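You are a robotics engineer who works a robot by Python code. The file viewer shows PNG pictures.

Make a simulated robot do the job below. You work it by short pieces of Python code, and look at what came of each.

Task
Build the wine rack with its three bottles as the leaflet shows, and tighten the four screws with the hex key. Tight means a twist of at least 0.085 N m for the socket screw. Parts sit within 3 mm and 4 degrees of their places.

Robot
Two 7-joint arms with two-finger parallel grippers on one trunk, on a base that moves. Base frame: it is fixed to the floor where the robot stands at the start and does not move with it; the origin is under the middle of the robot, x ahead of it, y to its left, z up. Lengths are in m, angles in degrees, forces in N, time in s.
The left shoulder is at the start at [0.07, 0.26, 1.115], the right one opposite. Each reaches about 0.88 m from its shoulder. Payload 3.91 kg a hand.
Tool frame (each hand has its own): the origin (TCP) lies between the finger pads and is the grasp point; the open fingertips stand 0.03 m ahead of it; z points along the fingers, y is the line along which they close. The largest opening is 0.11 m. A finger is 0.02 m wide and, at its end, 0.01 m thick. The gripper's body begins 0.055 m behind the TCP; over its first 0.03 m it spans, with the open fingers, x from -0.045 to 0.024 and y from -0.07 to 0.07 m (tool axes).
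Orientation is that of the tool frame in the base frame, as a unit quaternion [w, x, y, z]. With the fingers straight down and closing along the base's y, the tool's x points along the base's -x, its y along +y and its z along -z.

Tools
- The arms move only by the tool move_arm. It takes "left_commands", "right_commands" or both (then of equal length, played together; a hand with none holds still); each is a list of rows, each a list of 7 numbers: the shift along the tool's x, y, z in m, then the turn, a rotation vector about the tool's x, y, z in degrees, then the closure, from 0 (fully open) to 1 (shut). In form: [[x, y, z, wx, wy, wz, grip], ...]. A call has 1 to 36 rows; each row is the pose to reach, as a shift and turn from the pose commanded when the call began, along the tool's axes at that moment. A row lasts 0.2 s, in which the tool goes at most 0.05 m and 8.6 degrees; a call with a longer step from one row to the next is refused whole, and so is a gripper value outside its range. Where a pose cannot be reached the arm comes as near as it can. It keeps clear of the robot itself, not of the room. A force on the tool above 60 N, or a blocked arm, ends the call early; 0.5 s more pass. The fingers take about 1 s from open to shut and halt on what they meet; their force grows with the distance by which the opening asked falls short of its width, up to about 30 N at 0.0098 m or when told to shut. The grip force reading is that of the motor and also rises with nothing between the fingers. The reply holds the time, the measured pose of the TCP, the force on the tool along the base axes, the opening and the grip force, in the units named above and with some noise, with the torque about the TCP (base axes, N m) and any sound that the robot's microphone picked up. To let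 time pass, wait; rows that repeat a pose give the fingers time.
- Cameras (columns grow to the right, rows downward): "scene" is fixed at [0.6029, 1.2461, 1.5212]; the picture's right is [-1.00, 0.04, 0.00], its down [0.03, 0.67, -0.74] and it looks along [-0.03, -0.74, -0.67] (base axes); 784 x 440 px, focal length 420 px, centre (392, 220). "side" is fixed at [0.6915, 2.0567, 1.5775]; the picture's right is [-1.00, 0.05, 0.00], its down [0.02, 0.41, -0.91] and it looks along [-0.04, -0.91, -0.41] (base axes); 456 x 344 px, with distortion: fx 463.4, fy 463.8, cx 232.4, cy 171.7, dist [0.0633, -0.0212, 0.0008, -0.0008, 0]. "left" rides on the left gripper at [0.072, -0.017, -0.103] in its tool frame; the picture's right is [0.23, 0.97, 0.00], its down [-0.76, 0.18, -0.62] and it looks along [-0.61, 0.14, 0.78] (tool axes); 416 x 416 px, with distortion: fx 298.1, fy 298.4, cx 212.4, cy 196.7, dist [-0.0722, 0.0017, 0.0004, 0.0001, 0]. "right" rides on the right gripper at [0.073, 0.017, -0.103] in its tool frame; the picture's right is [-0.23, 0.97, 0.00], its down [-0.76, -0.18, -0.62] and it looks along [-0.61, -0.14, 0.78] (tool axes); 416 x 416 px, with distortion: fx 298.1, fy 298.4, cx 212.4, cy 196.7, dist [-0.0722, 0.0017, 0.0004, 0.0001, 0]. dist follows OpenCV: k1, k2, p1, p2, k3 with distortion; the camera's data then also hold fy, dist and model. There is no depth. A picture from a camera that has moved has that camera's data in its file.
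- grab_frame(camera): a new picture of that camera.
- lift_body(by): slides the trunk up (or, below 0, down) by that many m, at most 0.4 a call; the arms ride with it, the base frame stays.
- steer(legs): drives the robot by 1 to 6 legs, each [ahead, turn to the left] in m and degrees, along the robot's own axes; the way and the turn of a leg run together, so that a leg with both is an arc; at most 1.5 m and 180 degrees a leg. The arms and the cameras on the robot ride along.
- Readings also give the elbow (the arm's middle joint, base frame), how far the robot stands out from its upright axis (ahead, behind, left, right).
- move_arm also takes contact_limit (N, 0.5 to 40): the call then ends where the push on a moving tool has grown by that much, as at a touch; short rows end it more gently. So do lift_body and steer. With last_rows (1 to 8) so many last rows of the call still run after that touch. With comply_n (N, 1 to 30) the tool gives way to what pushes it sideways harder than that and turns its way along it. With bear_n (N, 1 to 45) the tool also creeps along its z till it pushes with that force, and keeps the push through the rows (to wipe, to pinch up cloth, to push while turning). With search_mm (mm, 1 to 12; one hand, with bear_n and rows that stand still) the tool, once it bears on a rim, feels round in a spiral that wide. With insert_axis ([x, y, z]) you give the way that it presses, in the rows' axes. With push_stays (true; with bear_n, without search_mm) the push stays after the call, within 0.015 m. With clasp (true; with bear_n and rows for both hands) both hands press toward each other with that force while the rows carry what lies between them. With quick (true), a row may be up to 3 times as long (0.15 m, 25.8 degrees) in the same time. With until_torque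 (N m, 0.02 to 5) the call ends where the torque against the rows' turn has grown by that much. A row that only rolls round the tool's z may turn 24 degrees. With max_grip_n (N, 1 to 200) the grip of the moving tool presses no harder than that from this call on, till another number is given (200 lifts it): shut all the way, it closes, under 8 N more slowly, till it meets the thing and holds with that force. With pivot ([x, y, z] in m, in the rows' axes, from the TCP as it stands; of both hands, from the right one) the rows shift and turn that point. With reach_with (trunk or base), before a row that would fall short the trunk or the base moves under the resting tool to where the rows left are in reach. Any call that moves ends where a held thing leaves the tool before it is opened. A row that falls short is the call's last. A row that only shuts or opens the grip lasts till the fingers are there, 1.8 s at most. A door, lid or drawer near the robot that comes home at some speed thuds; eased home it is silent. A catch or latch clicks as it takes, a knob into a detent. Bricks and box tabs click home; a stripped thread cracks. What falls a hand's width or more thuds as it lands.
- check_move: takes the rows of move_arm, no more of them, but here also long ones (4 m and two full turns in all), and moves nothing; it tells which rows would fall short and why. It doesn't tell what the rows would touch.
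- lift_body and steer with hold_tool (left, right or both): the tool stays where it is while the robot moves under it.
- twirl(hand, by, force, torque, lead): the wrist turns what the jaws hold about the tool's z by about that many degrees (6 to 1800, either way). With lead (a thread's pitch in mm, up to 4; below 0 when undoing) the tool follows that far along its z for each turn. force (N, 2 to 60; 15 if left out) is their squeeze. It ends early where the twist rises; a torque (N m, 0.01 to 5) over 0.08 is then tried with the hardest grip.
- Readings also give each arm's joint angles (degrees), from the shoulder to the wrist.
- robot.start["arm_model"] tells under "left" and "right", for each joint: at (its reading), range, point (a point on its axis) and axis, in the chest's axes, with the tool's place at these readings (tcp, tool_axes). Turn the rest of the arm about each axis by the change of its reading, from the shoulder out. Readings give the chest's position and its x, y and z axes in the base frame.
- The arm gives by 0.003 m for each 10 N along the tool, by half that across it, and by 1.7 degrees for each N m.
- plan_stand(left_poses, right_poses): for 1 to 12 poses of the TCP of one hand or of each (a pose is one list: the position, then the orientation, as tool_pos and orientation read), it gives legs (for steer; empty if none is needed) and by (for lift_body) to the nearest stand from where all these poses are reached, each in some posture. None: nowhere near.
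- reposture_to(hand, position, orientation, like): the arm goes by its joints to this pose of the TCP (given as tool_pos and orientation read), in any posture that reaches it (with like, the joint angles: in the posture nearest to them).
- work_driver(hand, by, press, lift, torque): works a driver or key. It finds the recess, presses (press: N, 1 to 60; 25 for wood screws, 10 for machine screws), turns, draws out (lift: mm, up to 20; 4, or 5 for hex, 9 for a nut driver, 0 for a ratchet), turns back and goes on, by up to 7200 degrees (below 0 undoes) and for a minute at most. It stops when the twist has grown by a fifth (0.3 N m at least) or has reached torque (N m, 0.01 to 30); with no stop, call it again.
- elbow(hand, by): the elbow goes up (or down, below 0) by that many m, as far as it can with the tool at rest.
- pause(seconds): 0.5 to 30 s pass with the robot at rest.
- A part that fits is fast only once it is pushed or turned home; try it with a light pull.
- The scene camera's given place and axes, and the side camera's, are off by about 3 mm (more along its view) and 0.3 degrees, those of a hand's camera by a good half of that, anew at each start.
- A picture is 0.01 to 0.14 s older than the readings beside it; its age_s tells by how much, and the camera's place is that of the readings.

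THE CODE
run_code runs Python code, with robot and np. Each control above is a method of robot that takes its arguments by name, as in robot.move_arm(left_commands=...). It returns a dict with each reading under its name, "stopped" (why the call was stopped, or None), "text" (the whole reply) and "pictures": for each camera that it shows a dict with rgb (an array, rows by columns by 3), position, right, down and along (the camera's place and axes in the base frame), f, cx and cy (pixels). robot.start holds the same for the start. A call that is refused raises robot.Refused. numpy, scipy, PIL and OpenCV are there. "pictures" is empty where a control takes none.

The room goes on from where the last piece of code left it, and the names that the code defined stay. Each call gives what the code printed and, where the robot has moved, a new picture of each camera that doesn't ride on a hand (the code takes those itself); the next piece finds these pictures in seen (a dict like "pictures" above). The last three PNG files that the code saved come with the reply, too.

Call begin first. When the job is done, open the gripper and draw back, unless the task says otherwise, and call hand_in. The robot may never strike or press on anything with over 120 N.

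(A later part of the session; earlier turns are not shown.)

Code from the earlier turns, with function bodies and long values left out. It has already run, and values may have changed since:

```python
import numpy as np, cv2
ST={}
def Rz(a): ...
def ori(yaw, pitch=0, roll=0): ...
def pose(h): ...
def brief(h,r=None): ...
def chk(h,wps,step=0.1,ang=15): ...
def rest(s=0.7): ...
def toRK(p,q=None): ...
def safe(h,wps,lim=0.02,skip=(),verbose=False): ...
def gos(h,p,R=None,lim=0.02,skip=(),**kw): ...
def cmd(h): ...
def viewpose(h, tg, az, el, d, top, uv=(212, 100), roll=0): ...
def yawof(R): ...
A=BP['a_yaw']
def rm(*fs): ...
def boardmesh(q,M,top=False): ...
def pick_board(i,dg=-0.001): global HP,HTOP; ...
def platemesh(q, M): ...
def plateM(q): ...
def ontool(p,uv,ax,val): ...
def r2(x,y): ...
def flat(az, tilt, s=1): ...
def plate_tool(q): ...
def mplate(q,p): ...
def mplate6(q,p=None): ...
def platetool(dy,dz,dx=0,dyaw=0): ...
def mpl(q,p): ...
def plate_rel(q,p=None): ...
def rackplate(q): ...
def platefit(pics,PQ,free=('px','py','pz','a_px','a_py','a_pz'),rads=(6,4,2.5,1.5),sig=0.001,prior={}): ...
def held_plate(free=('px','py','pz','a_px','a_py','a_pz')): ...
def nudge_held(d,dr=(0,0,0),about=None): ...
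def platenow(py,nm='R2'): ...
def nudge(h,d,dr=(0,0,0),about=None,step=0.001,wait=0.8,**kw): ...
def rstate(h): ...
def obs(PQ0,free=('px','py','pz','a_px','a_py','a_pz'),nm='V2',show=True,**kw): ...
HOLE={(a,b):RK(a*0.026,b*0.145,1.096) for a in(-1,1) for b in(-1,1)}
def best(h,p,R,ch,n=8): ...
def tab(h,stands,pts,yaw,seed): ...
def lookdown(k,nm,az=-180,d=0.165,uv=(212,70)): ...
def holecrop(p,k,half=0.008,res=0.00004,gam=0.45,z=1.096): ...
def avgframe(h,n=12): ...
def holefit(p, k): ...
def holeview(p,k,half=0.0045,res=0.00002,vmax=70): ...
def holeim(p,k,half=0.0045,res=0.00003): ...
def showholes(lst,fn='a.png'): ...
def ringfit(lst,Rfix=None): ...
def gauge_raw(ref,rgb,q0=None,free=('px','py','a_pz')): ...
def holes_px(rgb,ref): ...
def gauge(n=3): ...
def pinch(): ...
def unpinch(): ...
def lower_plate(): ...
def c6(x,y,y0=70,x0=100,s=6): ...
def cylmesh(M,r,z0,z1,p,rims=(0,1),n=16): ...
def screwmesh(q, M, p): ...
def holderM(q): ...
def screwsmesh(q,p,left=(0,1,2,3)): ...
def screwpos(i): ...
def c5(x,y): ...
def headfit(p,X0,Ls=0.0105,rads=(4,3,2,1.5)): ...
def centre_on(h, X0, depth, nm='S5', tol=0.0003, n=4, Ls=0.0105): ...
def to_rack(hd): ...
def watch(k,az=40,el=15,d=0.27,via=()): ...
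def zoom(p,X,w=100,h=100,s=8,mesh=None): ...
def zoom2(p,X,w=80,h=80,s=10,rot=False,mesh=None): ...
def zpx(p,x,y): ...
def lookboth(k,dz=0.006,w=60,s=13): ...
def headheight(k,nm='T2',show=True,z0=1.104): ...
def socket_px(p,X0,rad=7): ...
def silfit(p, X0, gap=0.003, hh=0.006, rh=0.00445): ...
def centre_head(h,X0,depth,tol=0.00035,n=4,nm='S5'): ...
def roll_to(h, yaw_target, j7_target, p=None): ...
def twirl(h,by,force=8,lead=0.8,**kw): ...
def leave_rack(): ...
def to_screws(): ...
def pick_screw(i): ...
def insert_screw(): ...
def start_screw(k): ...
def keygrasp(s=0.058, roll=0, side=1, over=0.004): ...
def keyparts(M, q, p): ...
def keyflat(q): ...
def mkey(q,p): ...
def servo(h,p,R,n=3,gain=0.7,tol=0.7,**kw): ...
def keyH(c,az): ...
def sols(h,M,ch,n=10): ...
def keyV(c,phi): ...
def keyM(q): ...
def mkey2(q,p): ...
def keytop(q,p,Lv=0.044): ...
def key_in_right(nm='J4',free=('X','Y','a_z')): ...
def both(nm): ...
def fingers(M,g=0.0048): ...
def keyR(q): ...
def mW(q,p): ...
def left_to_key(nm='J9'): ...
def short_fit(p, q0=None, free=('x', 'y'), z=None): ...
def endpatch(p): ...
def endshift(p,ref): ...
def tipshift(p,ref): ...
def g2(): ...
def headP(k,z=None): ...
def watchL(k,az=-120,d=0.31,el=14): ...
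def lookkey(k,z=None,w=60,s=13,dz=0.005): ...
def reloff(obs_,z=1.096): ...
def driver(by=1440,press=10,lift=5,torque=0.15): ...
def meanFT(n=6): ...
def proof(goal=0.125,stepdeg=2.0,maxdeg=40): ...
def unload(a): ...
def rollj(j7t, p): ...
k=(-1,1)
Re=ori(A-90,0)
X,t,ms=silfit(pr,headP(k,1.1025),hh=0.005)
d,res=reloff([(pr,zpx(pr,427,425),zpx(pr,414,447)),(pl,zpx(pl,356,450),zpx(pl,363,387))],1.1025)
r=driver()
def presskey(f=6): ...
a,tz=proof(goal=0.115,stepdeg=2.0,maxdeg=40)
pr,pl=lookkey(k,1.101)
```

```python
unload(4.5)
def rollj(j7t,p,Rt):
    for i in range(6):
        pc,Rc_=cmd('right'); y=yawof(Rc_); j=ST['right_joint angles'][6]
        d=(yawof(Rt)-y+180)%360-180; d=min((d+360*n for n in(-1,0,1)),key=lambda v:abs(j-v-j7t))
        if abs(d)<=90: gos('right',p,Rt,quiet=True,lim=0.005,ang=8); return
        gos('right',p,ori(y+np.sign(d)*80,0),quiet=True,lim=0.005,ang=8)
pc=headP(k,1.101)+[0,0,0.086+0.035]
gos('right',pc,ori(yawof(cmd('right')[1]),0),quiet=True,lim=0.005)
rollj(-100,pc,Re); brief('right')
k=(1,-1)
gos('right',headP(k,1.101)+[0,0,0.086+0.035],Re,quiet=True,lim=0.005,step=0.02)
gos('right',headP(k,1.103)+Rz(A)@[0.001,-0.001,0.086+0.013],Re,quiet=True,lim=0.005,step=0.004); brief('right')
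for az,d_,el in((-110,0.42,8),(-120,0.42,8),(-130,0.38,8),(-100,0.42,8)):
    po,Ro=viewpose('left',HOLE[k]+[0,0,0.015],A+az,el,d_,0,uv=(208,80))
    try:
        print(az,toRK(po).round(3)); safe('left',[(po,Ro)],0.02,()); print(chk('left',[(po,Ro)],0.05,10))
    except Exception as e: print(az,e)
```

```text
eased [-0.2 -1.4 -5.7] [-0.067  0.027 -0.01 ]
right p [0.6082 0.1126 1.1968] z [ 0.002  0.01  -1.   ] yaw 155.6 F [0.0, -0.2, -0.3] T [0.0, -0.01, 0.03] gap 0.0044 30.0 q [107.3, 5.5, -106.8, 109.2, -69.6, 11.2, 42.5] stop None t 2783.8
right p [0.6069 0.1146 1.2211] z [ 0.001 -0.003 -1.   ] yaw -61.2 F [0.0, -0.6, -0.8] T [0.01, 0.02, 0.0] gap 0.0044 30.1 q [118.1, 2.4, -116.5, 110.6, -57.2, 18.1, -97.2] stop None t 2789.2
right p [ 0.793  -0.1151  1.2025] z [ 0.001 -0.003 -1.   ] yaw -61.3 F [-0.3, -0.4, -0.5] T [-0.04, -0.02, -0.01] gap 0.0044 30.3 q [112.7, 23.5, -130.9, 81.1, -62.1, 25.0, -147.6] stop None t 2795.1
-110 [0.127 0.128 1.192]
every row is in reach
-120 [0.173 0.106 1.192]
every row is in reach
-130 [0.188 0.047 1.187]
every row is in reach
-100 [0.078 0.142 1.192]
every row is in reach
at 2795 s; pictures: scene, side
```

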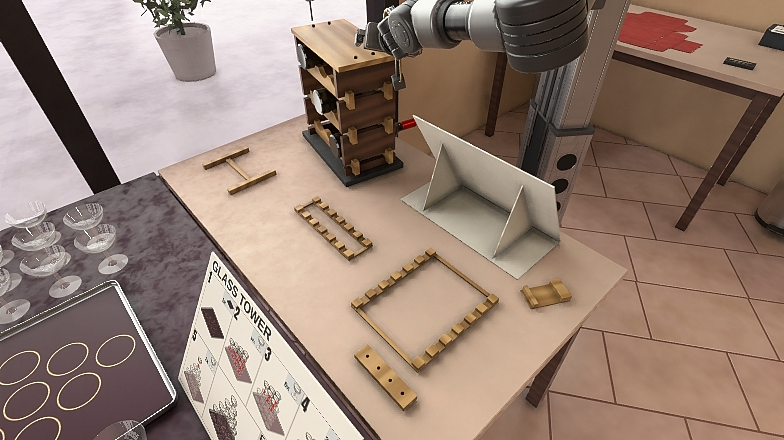

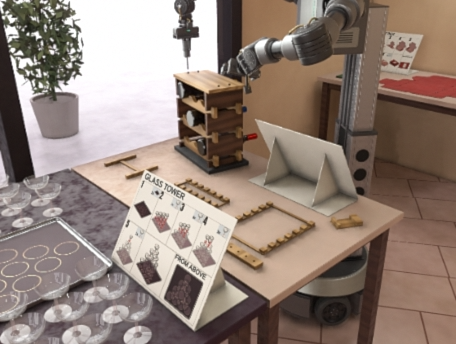

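```python
Re2=ori(A-135,0)
gos('right',cmd('right')[0],Re2,quiet=True,lim=0.005,ang=6)
po,Ro=viewpose('left',HOLE[k]+[0,0,0.015],A-118,10,0.37,0,uv=(208,80)); print(toRK(po))
pl0,Rl0=cmd('left')
gos('left',po,Ro,quiet=True,grip=0.0,via=[(pl0+[0,0,0.03],Rl0)]); brief('left'); brief('right')
pr,pl=lookkey(k,1.103)
```

```text
[0.1392 0.0653 1.1936]
left p [0.7855 0.1221 1.1996] z [ 0.022 -0.886 -0.463] yaw -94.9 F [-1.1, 0.2, 0.1] T [-0.02, 0.0, 0.0] gap 0.1097 0.0 q [81.6, 17.3, -93.5, 70.2, -29.0, 31.9, 49.6] stop None t 2799.3
right p [ 0.7934 -0.1158  1.2016] z [-0.003  0.    -1.   ] yaw -106.2 F [-0.1, 0.3, 0.0] T [-0.03, -0.01, 0.02] gap 0.0044 30.4 q [108.8, 25.4, -121.7, 78.6, -70.4, 21.3, -107.2] stop None t 2799.3
tcp [  26.7 -145.9 1201.7] z [-0.003  0.003 -1.   ] F [ 0.   0.2 -0.3] T [0.01 0.   0.  ] gap 0.0044 29.7
at 2800 s; pictures: scene, side, a.png
```

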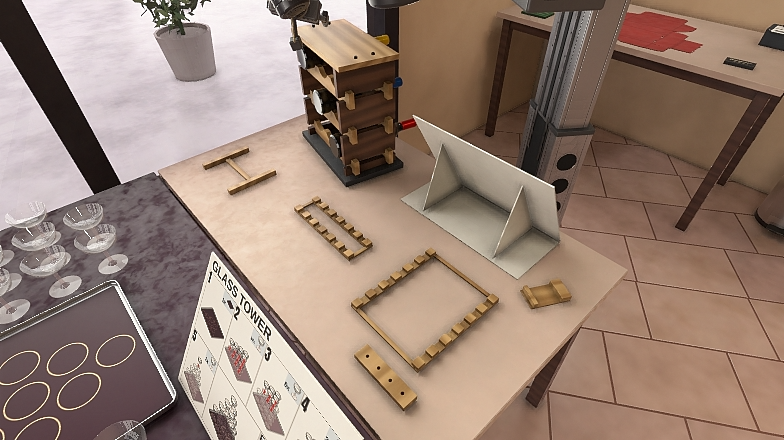

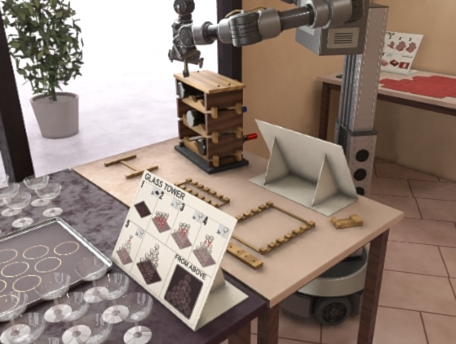

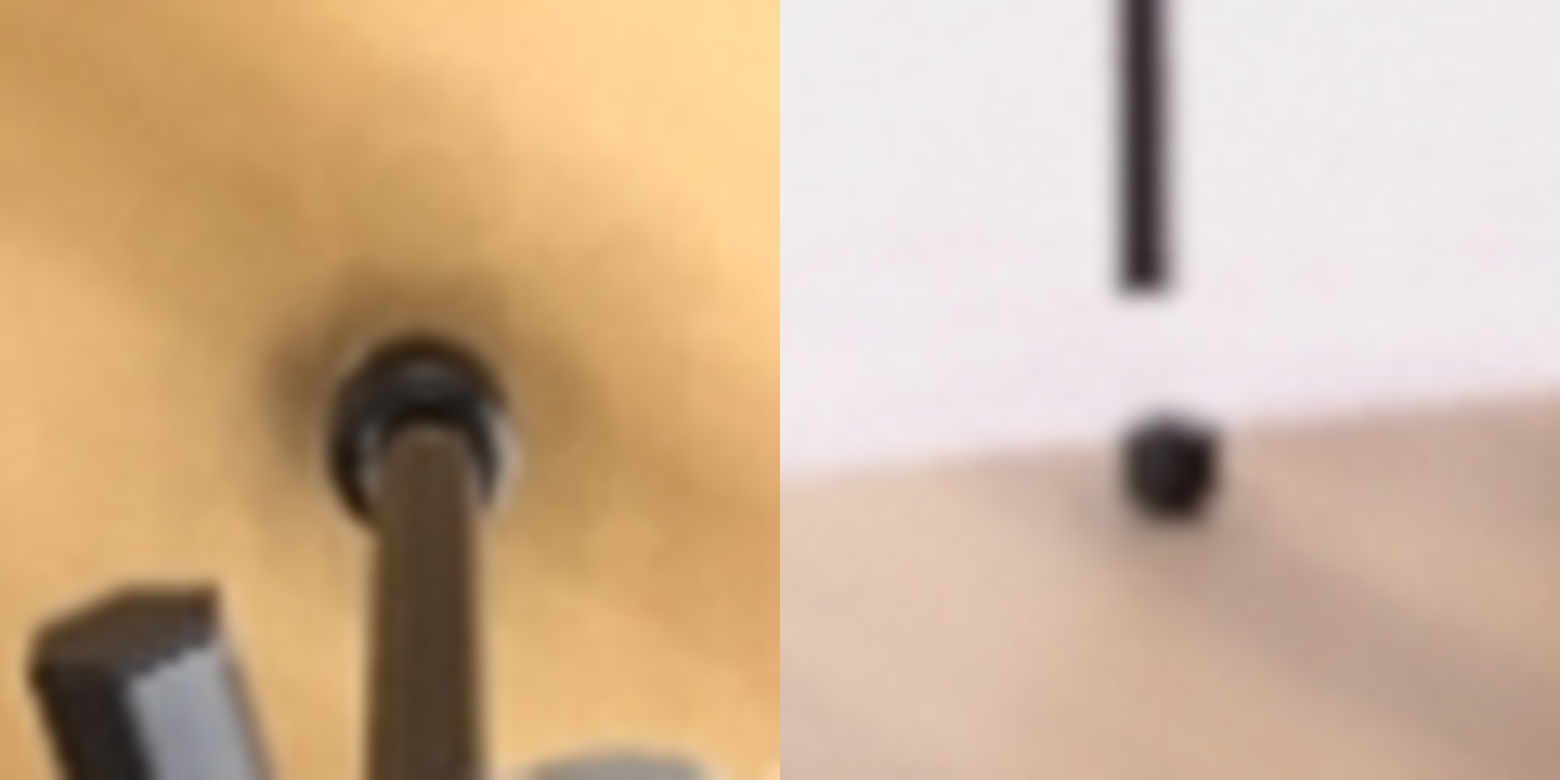

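```python
d,res=reloff([(pr,zpx(pr,422,455),zpx(pr,425,466)),(pl,zpx(pl,391,432),zpx(pl,364,288))],1.103); print(d,res)
assert np.abs(d[:2]).max()<6 and 8<d[2]<20
nudge('right',[-d[0]/1000*0.9,-d[1]/1000*0.9,-(d[2]-5)/1000],step=0.002)
pr,pl=lookkey(k,1.103)
X,t,ms=silfit(pr,headP(k,1.103),hh=0.005); print((toRK(X)*1000).round(1),(t*1000).round(2))
```

```text
[ 3.93  2.21 13.26] [-0.04  0.02  0.08 -0.02]
tcp [  24.2 -147.1 1193.2] z [-0.003  0.001 -1.   ] F [-0.2  0.5 -0.2] T [-0.05 -0.02  0.01] gap 0.0044 29.6
[  24.1 -146.7 1103. ] [ 0.29 -0.11 90.21]
at 2803 s; pictures: scene, side, a.png
```

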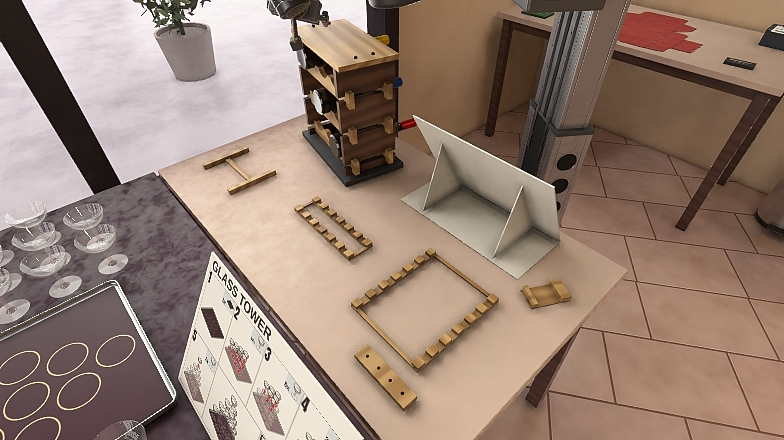

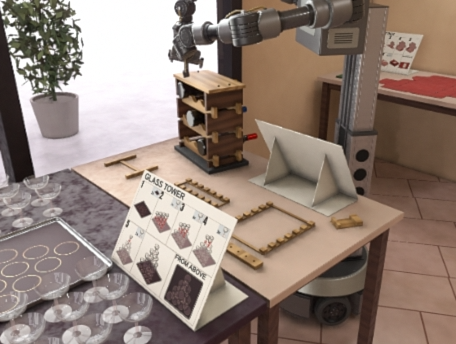

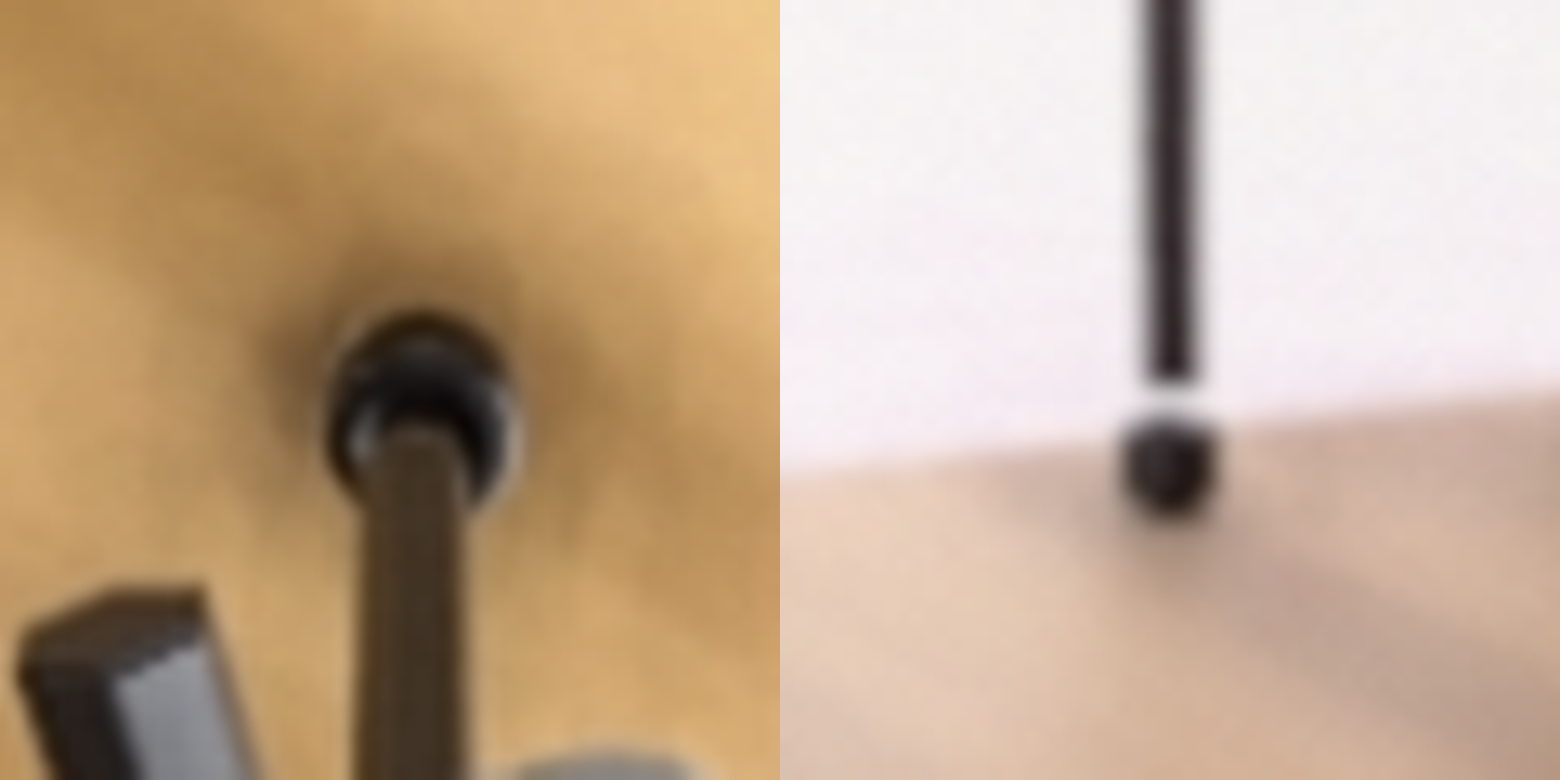

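```python
d,res=reloff([(pr,zpx(pr,422,432),zpx(pr,412,462)),(pl,zpx(pl,389,432),zpx(pl,392,381))],1.103); print(d,res)
r=driver(); print('turned',r['turned'])
pr,pl=lookkey(k,1.101)
```

```text
[-0.09  0.51  4.55] [ 0.01 -0.01 -0.02  0.01]
turned: 272.0 | stopped: None
['right_contact_force: [-0.3, 0.6, -0.4]', 'right_ft_torque: [0.01, 0.03, 0.0]']
right p [ 0.7922 -0.1174  1.1924] z [ 0.002  0.002 -1.   ] yaw 4.6 F [-0.4, 0.5, -0.1] T [0.0, 0.0, 0.01] gap 0.0044 30.1 q [98.2, 28.9, -101.2, 74.8, -84.8, 8.8, 135.7] stop None t 2871.6
turned 272.0
tcp [  24.4 -147.2 1192.6] z [ 0.003  0.    -1.   ] F [ 0.2 -0.   0.5] T [-0.03 -0.01  0.03] gap 0.0044 29.8
at 2872 s; pictures: scene, side, a.png
```

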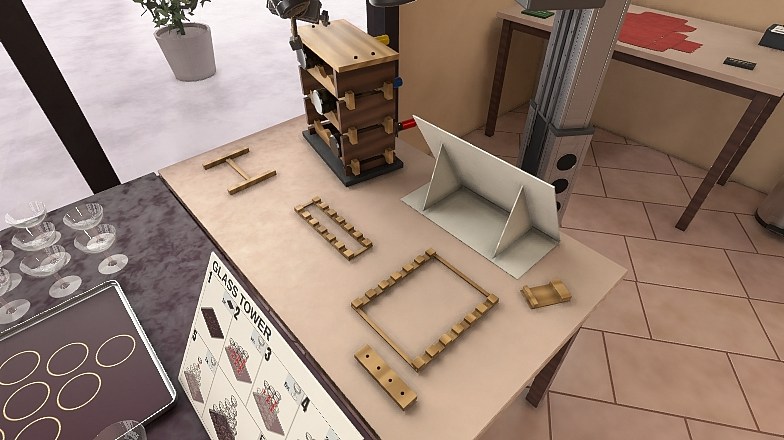

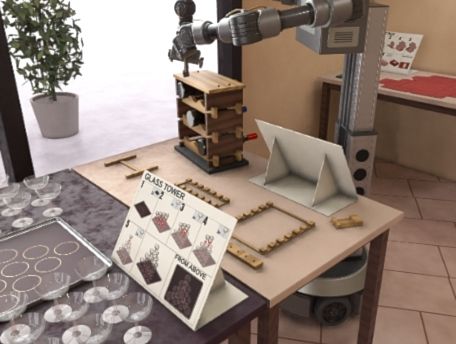

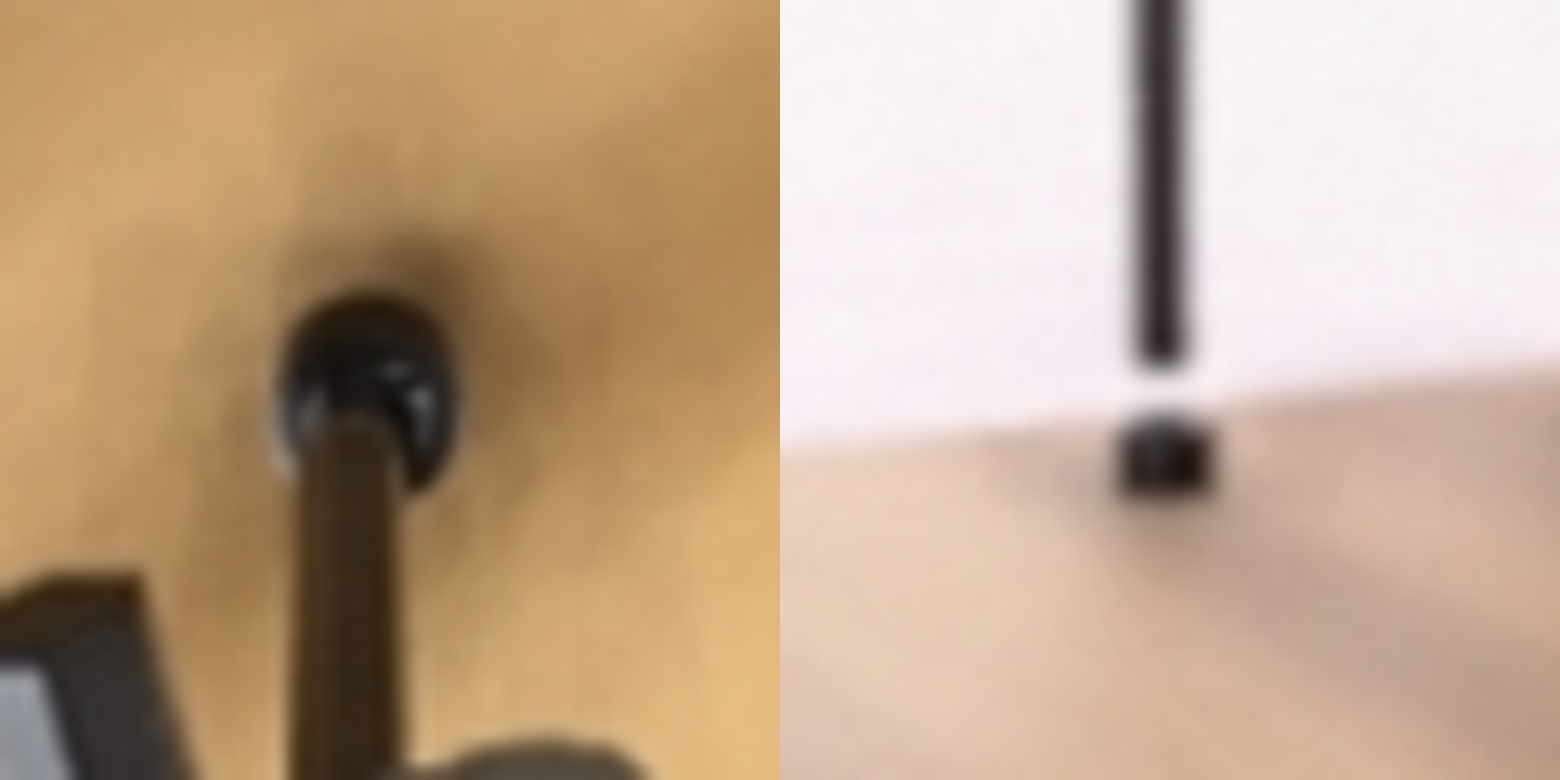

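```python
pc=cmd('right')[0]+[0,0,0.004]
gos('right',pc,ori(yawof(cmd('right')[1]),0),quiet=True,lim=0.005)
rollj(-100,pc,Re2); rest(0.5); brief('right')
pr,pl=lookkey(k,1.101)
X,t,ms=silfit(pr,headP(k,1.1013),hh=0.005); print((toRK(X)*1000).round(1),(t*1000).round(2))
```

```text
right p [ 0.791  -0.1182  1.1935] z [ 0.002 -0.003 -1.   ] yaw -106.6 F [-0.2, 0.5, -1.0] T [-0.01, 0.0, 0.03] gap 0.0044 30.1 q [110.1, 25.2, -126.9, 81.0, -64.9, 22.0, -103.9] stop None t 2881.7
tcp [  22.9 -146.8 1193.7] z [ 0.001 -0.003 -1.   ] F [ 0.4 -0.1  0. ] T [-0.02  0.01  0.  ] gap 0.0044 30.5
[  24.  -145.8 1101.3] [ 1.65 -0.21 92.45]
at 2882 s; pictures: scene, side, a.png
```

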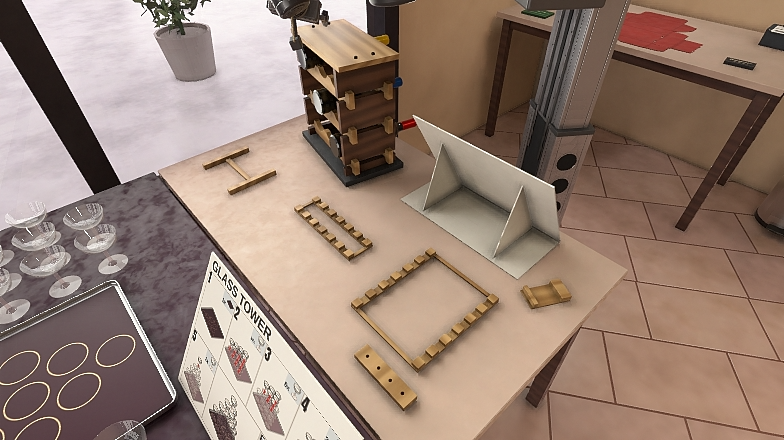

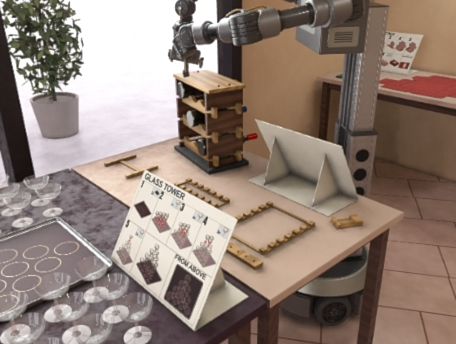

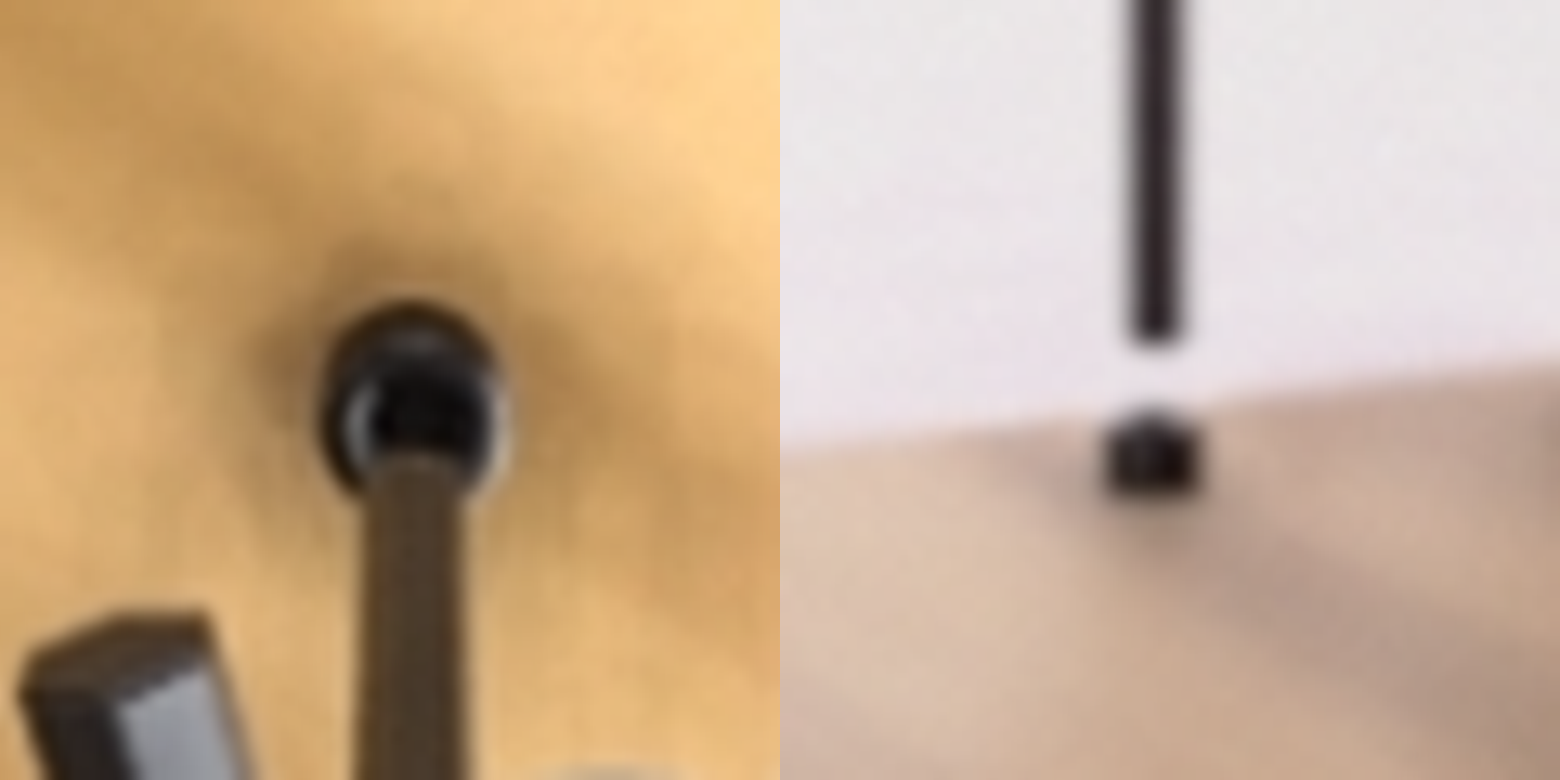

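```python
d,res=reloff([(pr,zpx(pr,413,420),zpx(pr,412,492)),(pl,zpx(pl,374,428),zpx(pl,376,340))],1.1013); print(d,res)
nudge('right',[-d[0]/1000*0.9,-d[1]/1000*0.9,-(d[2]-5)/1000],step=0.001)
pr,pl=lookkey(k,1.101)
X,t,ms=silfit(pr,headP(k,1.1013),hh=0.005); print((toRK(X)*1000).round(1),(t*1000).round(2))
if np.hypot(t[0]-0.0003,t[1]+0.0003)<0.0012:
    r=driver(); print('turned',r['turned'])
    pr,pl=lookkey(k,1.101)
```

```text
[-0.7  -0.43  7.58] [ 0.09 -0.06 -0.2   0.04]
tcp [  24.2 -146.7 1192.1] z [ 0.002 -0.003 -1.   ] F [-0.5 -0.2 -0.3] T [ 0.02 -0.    0.  ] gap 0.0044 29.4
[  24.6 -145.3 1101.3] [ 1.36 -1.13 90.77]
at 2885 s; pictures: scene, side, a.png
```

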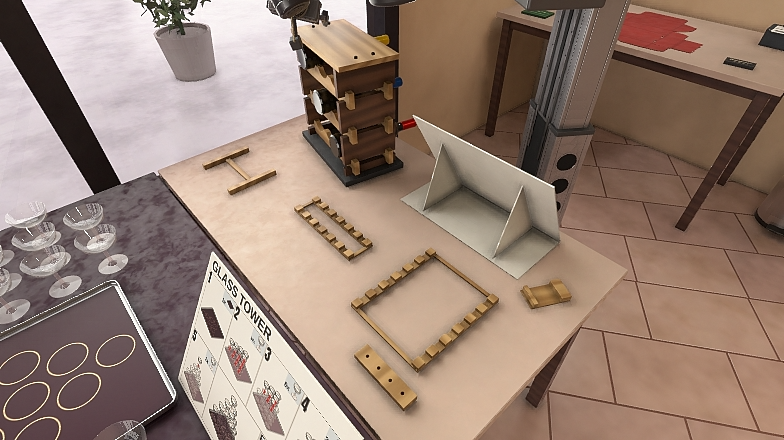

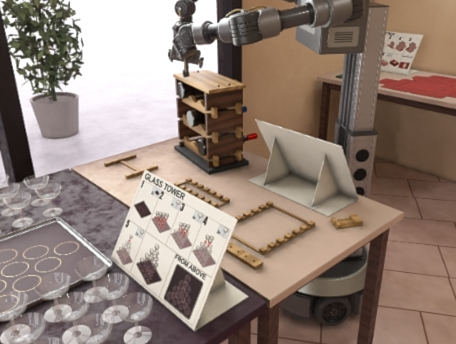

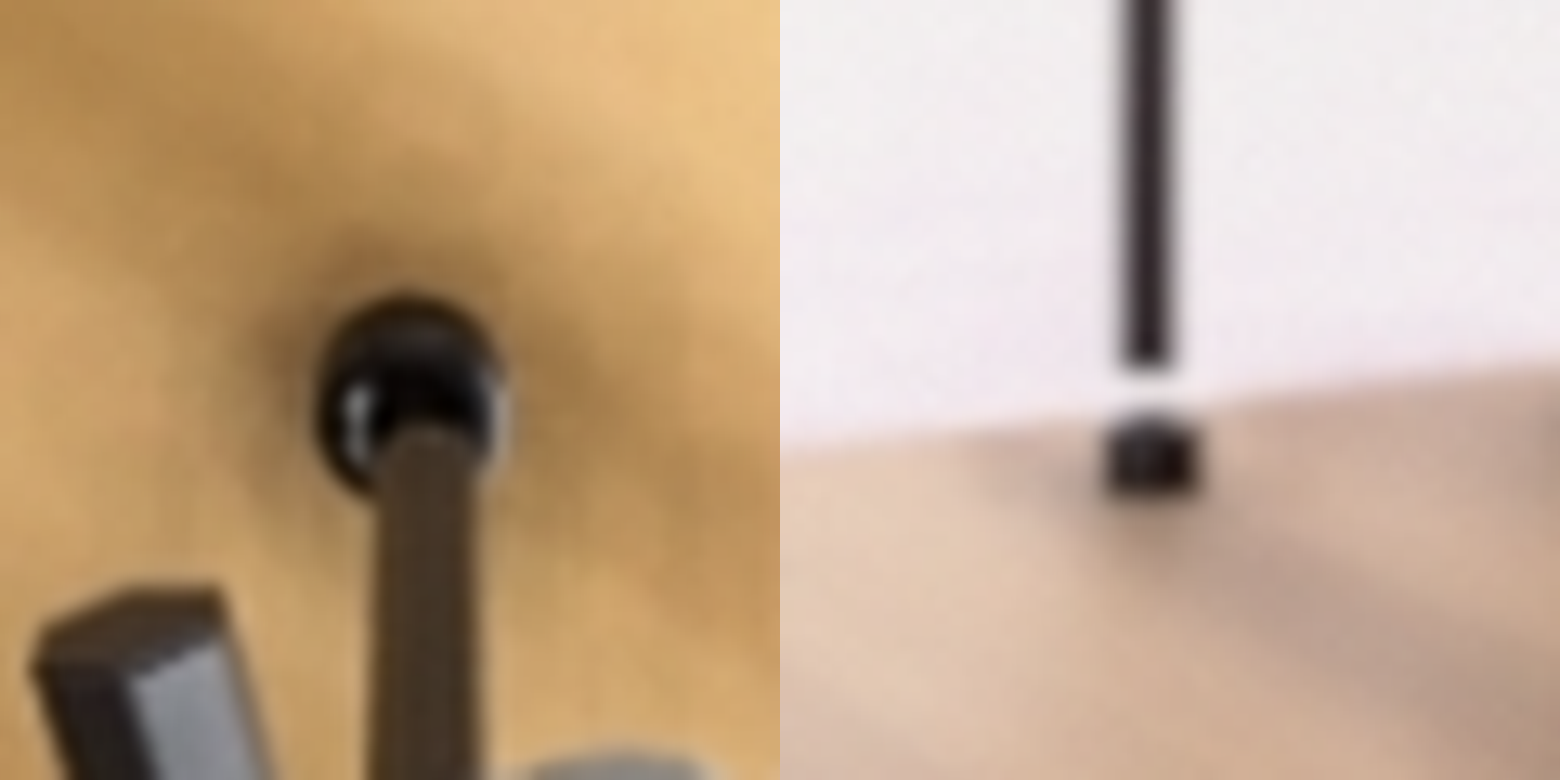

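```python
d,res=reloff([(pr,zpx(pr,410,415),zpx(pr,425,465)),(pl,zpx(pl,374,428),zpx(pl,367,365))],1.1013); print(d,res)
nudge('right',[-d[0]/1000*0.8,-d[1]/1000*0.8,0],step=0.001)
pr,pl=lookkey(k,1.101)
X,t,ms=silfit(pr,headP(k,1.1013),hh=0.005); print((toRK(X)*1000).round(1),(t*1000).round(2))
if np.hypot(t[0]-0.0003,t[1]+0.0003)<0.0013:
    r=driver(); print('turned',r['turned'])
    pr,pl=lookkey(k,1.101)
```

```text
[-0.02 -0.95  5.35] [ 0.08 -0.06 -0.18  0.04]
tcp [  24.3 -146.1 1192.7] z [ 0.001 -0.004 -1.   ] F [ 0.2 -0.2  0.1] T [-0.02  0.01  0.02] gap 0.0044 30.1
[  23.9 -145.5 1101.3] [ 0.28 -1.06 91.42]
turned: 86.0
stopped: the twist has grown | stopped: the twist has grown
['right_contact_force: [-1.8, 0.6, 0.7]', 'right_ft_torque: [0.03, 0.12, 0.04]']
right p [ 0.7915 -0.1164  1.1827] z [ 0.001  0.002 -1.   ] yaw 117.7 F [-2.2, -0.6, -0.5] T [0.0, 0.12, -0.02] gap 0.0044 29.9 q [97.9, 28.6, -102.7, 74.8, -83.2, 9.0, 22.9] stop None t 2902.9
turned 86.0
tcp [  24.3 -146.  1183.2] z [ 0.001  0.001 -1.   ] F [-1.   0.2  0. ] T [ 0.09  0.11 -0.01] gap 0.0044 29.9
at 2904 s; pictures: scene, side, a.png
```

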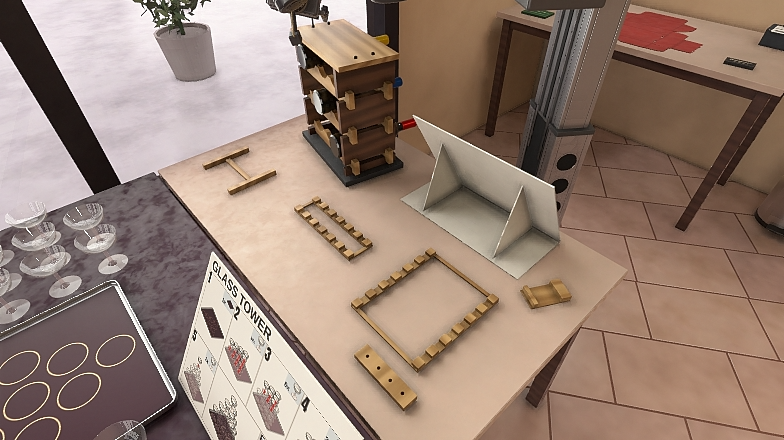

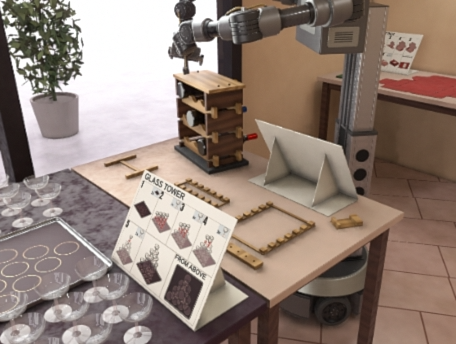

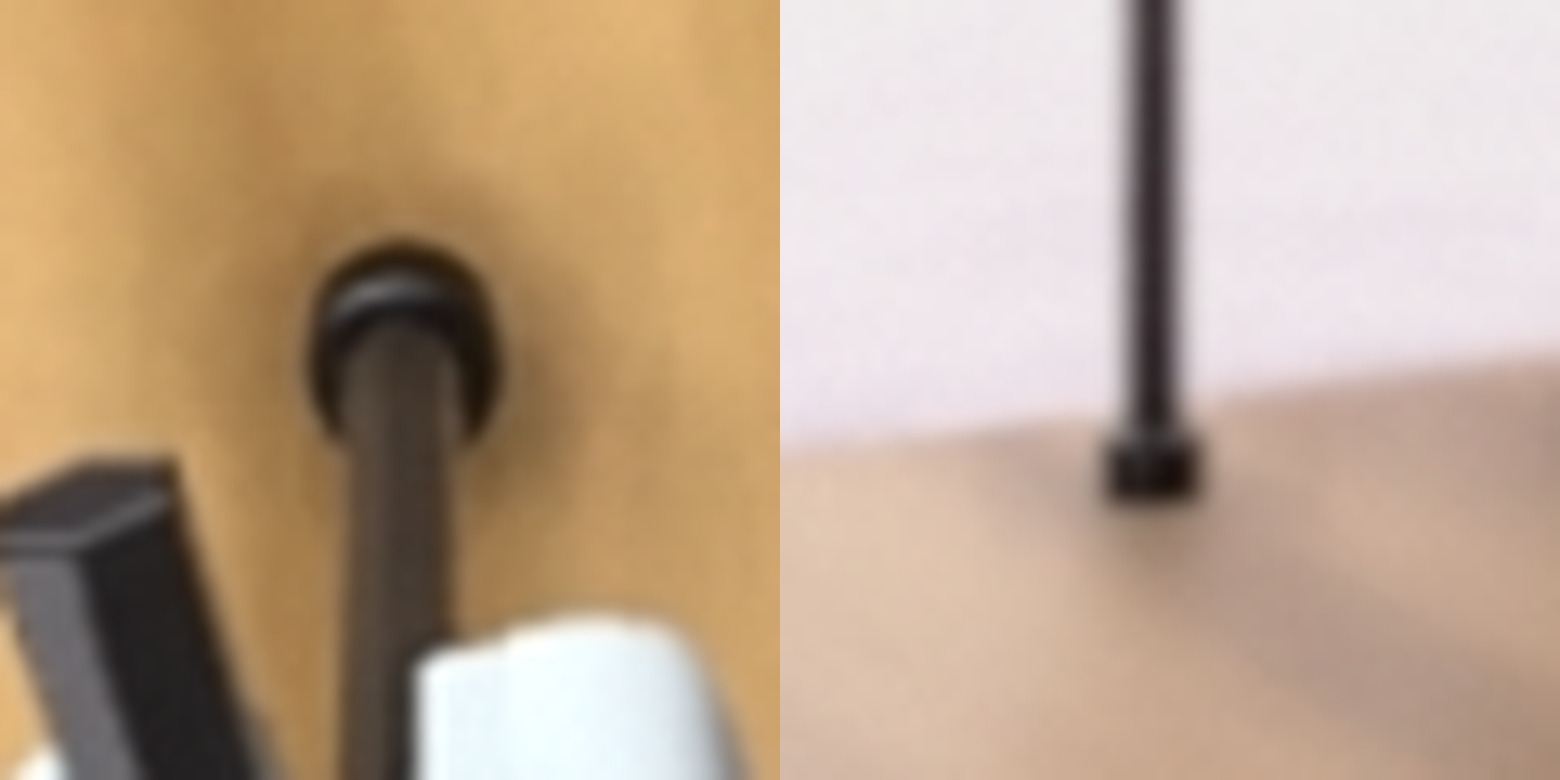

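```python
presskey()
a,tz=proof(goal=0.115,stepdeg=2.0,maxdeg=40); print(a,tz); brief('right')
pr,pl=lookkey(k,1.101)
```

```text
0.0 [-0.6  0.8 -0.2] [-0.014 -0.049  0.005]
0.0 [-0.6  0.4 -2.6] [ 0.002  0.006 -0.02 ]
0.0 [ 0.6  0.2 -5.2] [ 0.015 -0.012 -0.03 ]
1.5 [-0.1 -0.6 -7. ] [-0.019 -0.017 -0.01 ]
start F [-0.  -0.6 -7.5] T [-0.058 -0.009 -0.02 ]
2.0 yaw 1.6 F [-0.3 -0.4 -5.2] T [-0.082  0.005 -0.11 ] gap 0.0044 []
3.0 yaw 2.5 F [ 0.9 -0.5 -7.3] T [-0.089 -0.042 -0.109] gap 0.0044 []
4.0 yaw 3.4 F [-0.9  0.5 -5.7] T [-0.05   0.01  -0.127] gap 0.0044 []
held: T [-0.061 -0.016 -0.103]
5.0 yaw 4.4 F [ 0.5  0.1 -5.3] T [-0.018  0.006 -0.129] gap 0.0044 []
held: T [-0.067 -0.025 -0.117]
5.0 0.11713589226821183
right p [ 0.7915 -0.1168  1.1824] z [ 0.001 -0.003 -1.   ] yaw 113.4 F [0.1, -0.2, 5.6] T [-0.06, 0.03, 0.12] gap 0.0044 30.1 q [105.1, 26.9, -117.6, 78.5, -72.5, 17.1, 32.3] stop None t 2937.8
tcp [  24.3 -146.4 1183.3] z [-0.    -0.003 -1.   ] F [0.5 0.1 4.7] T [-0.06  0.06  0.11] gap 0.0044 30.4
at 2938 s; pictures: scene, side, a.png
```

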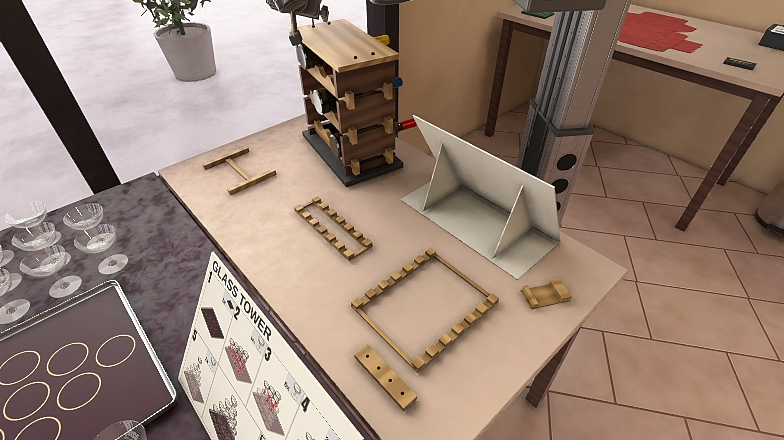

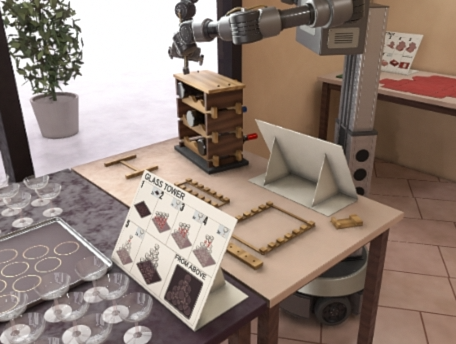

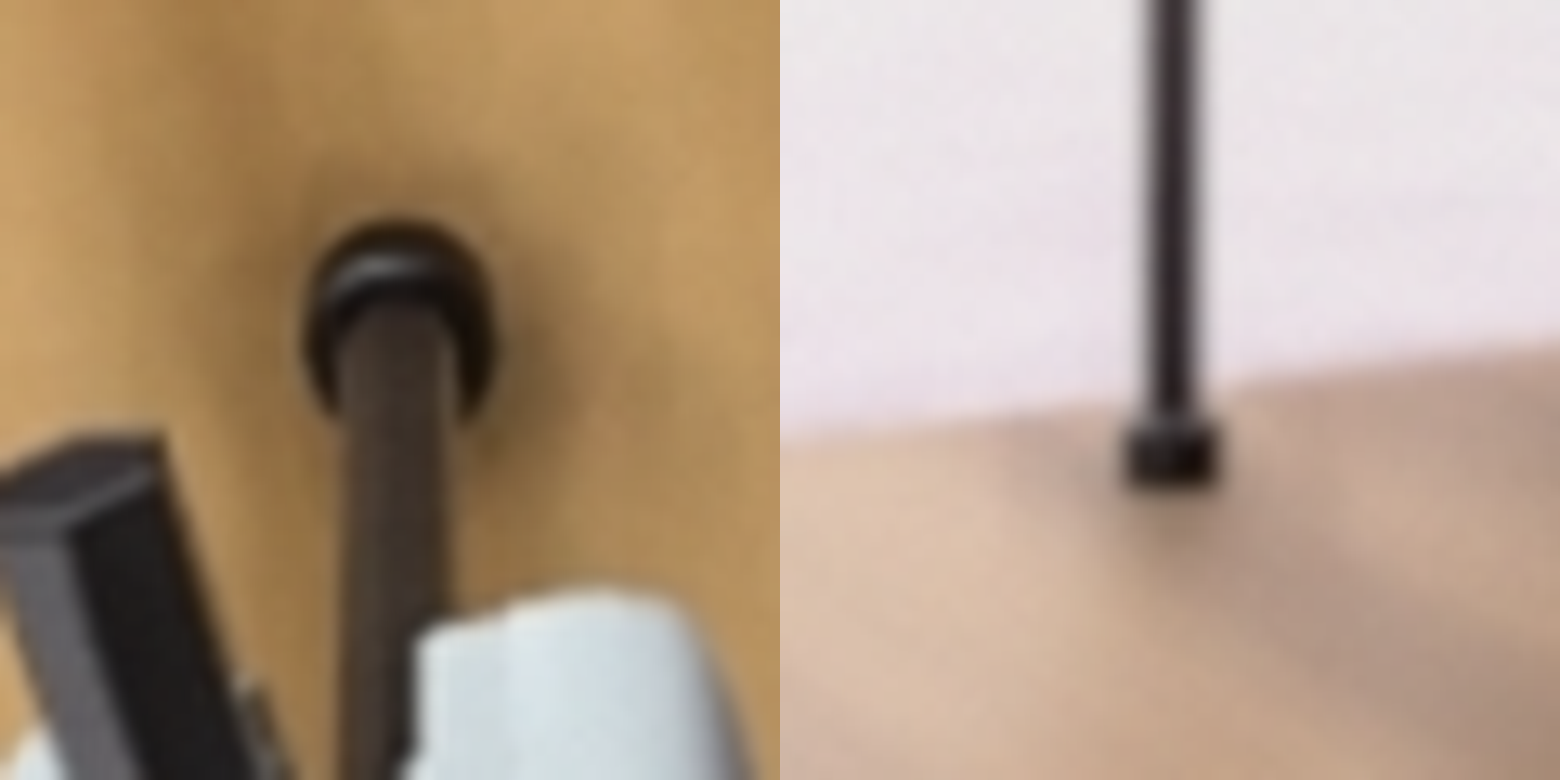

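```python
a2,tz=proof(goal=0.135,stepdeg=2.0,maxdeg=4); print(a2,tz); brief('right')
pr,pl=lookkey(k,1.101)
```

```text
start F [ 0.2  0.4 -4.9] T [-0.03   0.013 -0.099]
1.0 yaw 1.2 F [ 1.1  1.4 -7.1] T [-0.007 -0.017 -0.149] gap 0.0044 []
held: T [-0.001 -0.034 -0.13 ]
1.0 0.12985944248997022
right p [ 0.7916 -0.1154  1.1841] z [ 0.002 -0.004 -1.   ] yaw 112.2 F [-0.7, -0.8, 6.6] T [-0.05, 0.06, 0.12] gap 0.0044 29.8 q [105.0, 26.6, -117.5, 78.1, -72.7, 17.0, 33.4] stop None t 2950.3
tcp [  25.3 -145.3 1183.1] z [-0.001 -0.006 -1.   ] F [-1.4 -0.3  5.9] T [-0.02  0.08  0.13] gap 0.0044 29.3
at 2951 s; pictures: scene, side, a.png
```

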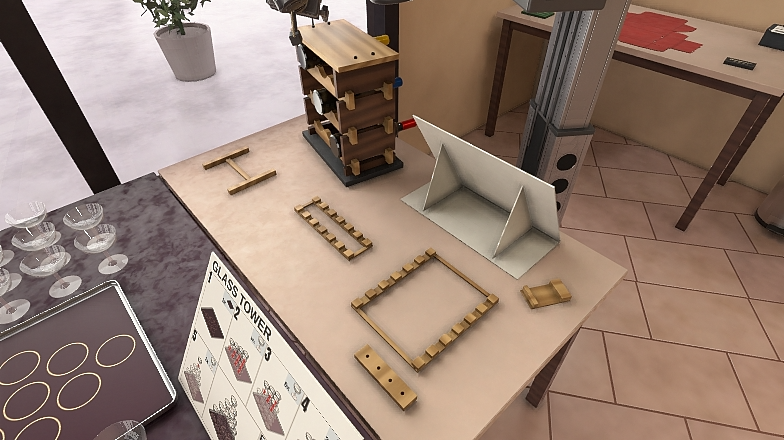

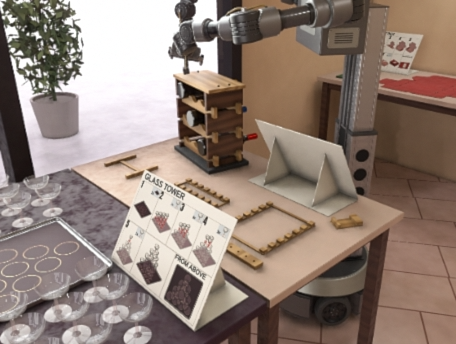

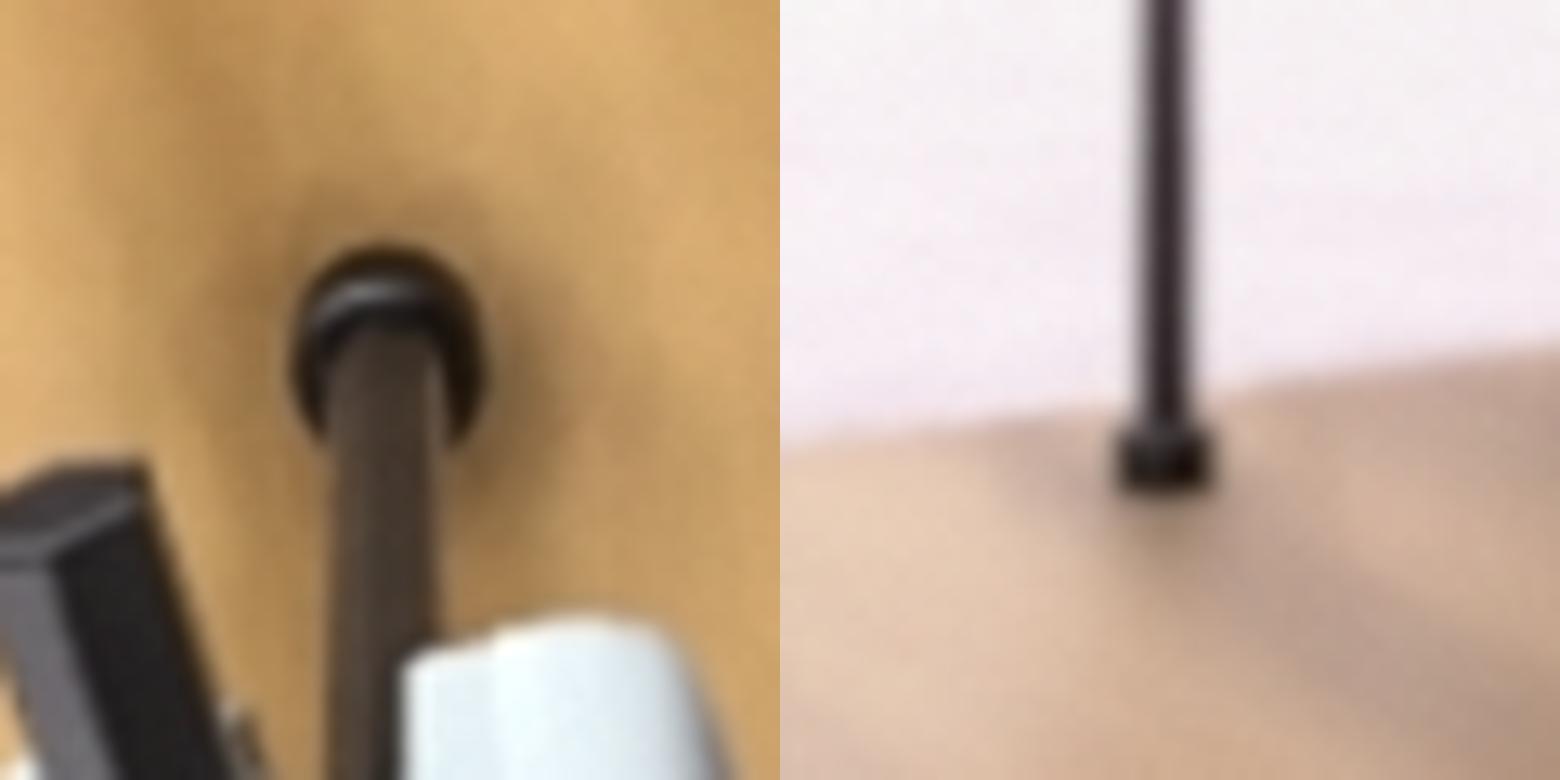

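```python
unload(4.5)
pc=headP(k,1.101)+[0,0,0.086+0.03]
gos('right',pc,ori(yawof(cmd('right')[1]),0),quiet=True,lim=0.005)
rollj(-100,pc,Re2); brief('right')
k=(-1,-1)
gos('right',headP(k,1.101)+[0,0,0.086+0.03],Re2,quiet=True,lim=0.005,step=0.02)
gos('right',headP(k,1.103)+Rz(A)@[-0.001,-0.001,0.086+0.012],Re2,quiet=True,lim=0.005,step=0.004); brief('right')
po,Ro=viewpose('left',HOLE[k]+[0,0,0.015],A-122,10,0.38,0,uv=(208,80)); print(toRK(po))
gos('left',po,Ro,quiet=True,grip=0.0); brief('left')
pr,pl=lookkey(k,1.103)
```

```text
eased [-0.2 -0.  -6.8] [ 0.038 -0.066  0.02 ]
right p [ 0.7936 -0.1163  1.1988] z [ 0.004  0.002 -1.   ] yaw 116.7 F [-0.7, -0.7, -0.2] T [0.04, 0.02, -0.03] gap 0.0044 29.9 q [106.7, 26.9, -117.3, 78.7, -73.3, 18.1, 29.1] stop None t 2956.8
right p [ 0.793  -0.1156  1.217 ] z [ 0.004  0.001 -1.   ] yaw -106.2 F [-0.5, 0.4, -0.6] T [-0.06, 0.0, 0.0] gap 0.0044 29.7 q [113.0, 24.8, -126.9, 80.6, -66.6, 24.6, -104.9] stop None t 2962.3
right p [ 0.7471 -0.1417  1.2032] z [ 0.004  0.001 -1.   ] yaw -106.3 F [0.1, -0.5, -0.8] T [-0.03, -0.01, -0.02] gap 0.0044 29.6 q [113.8, 32.8, -125.5, 94.5, -66.3, 17.8, -99.7] stop None t 2964.7
[0.1068 0.0652 1.1953]
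far from command [-0.005  -0.0013  0.0171]
left p [0.7575 0.1066 1.2124] z [-0.039 -0.885 -0.464] yaw -98.9 F [-0.5, -0.1, -0.2] T [0.04, 0.0, -0.03] gap 0.1097 0.1 q [82.4, 17.4, -92.7, 74.8, -30.6, 31.4, 49.7] stop None t 2965.3
tcp [ -26.6 -147.7 1202.3] z [ 0.004 -0.001 -1.   ] F [-0.4 -0.5 -0.7] T [-0.02 -0.02  0.  ] gap 0.0044 30.3
at 2966 s; pictures: scene, side, a.png
```

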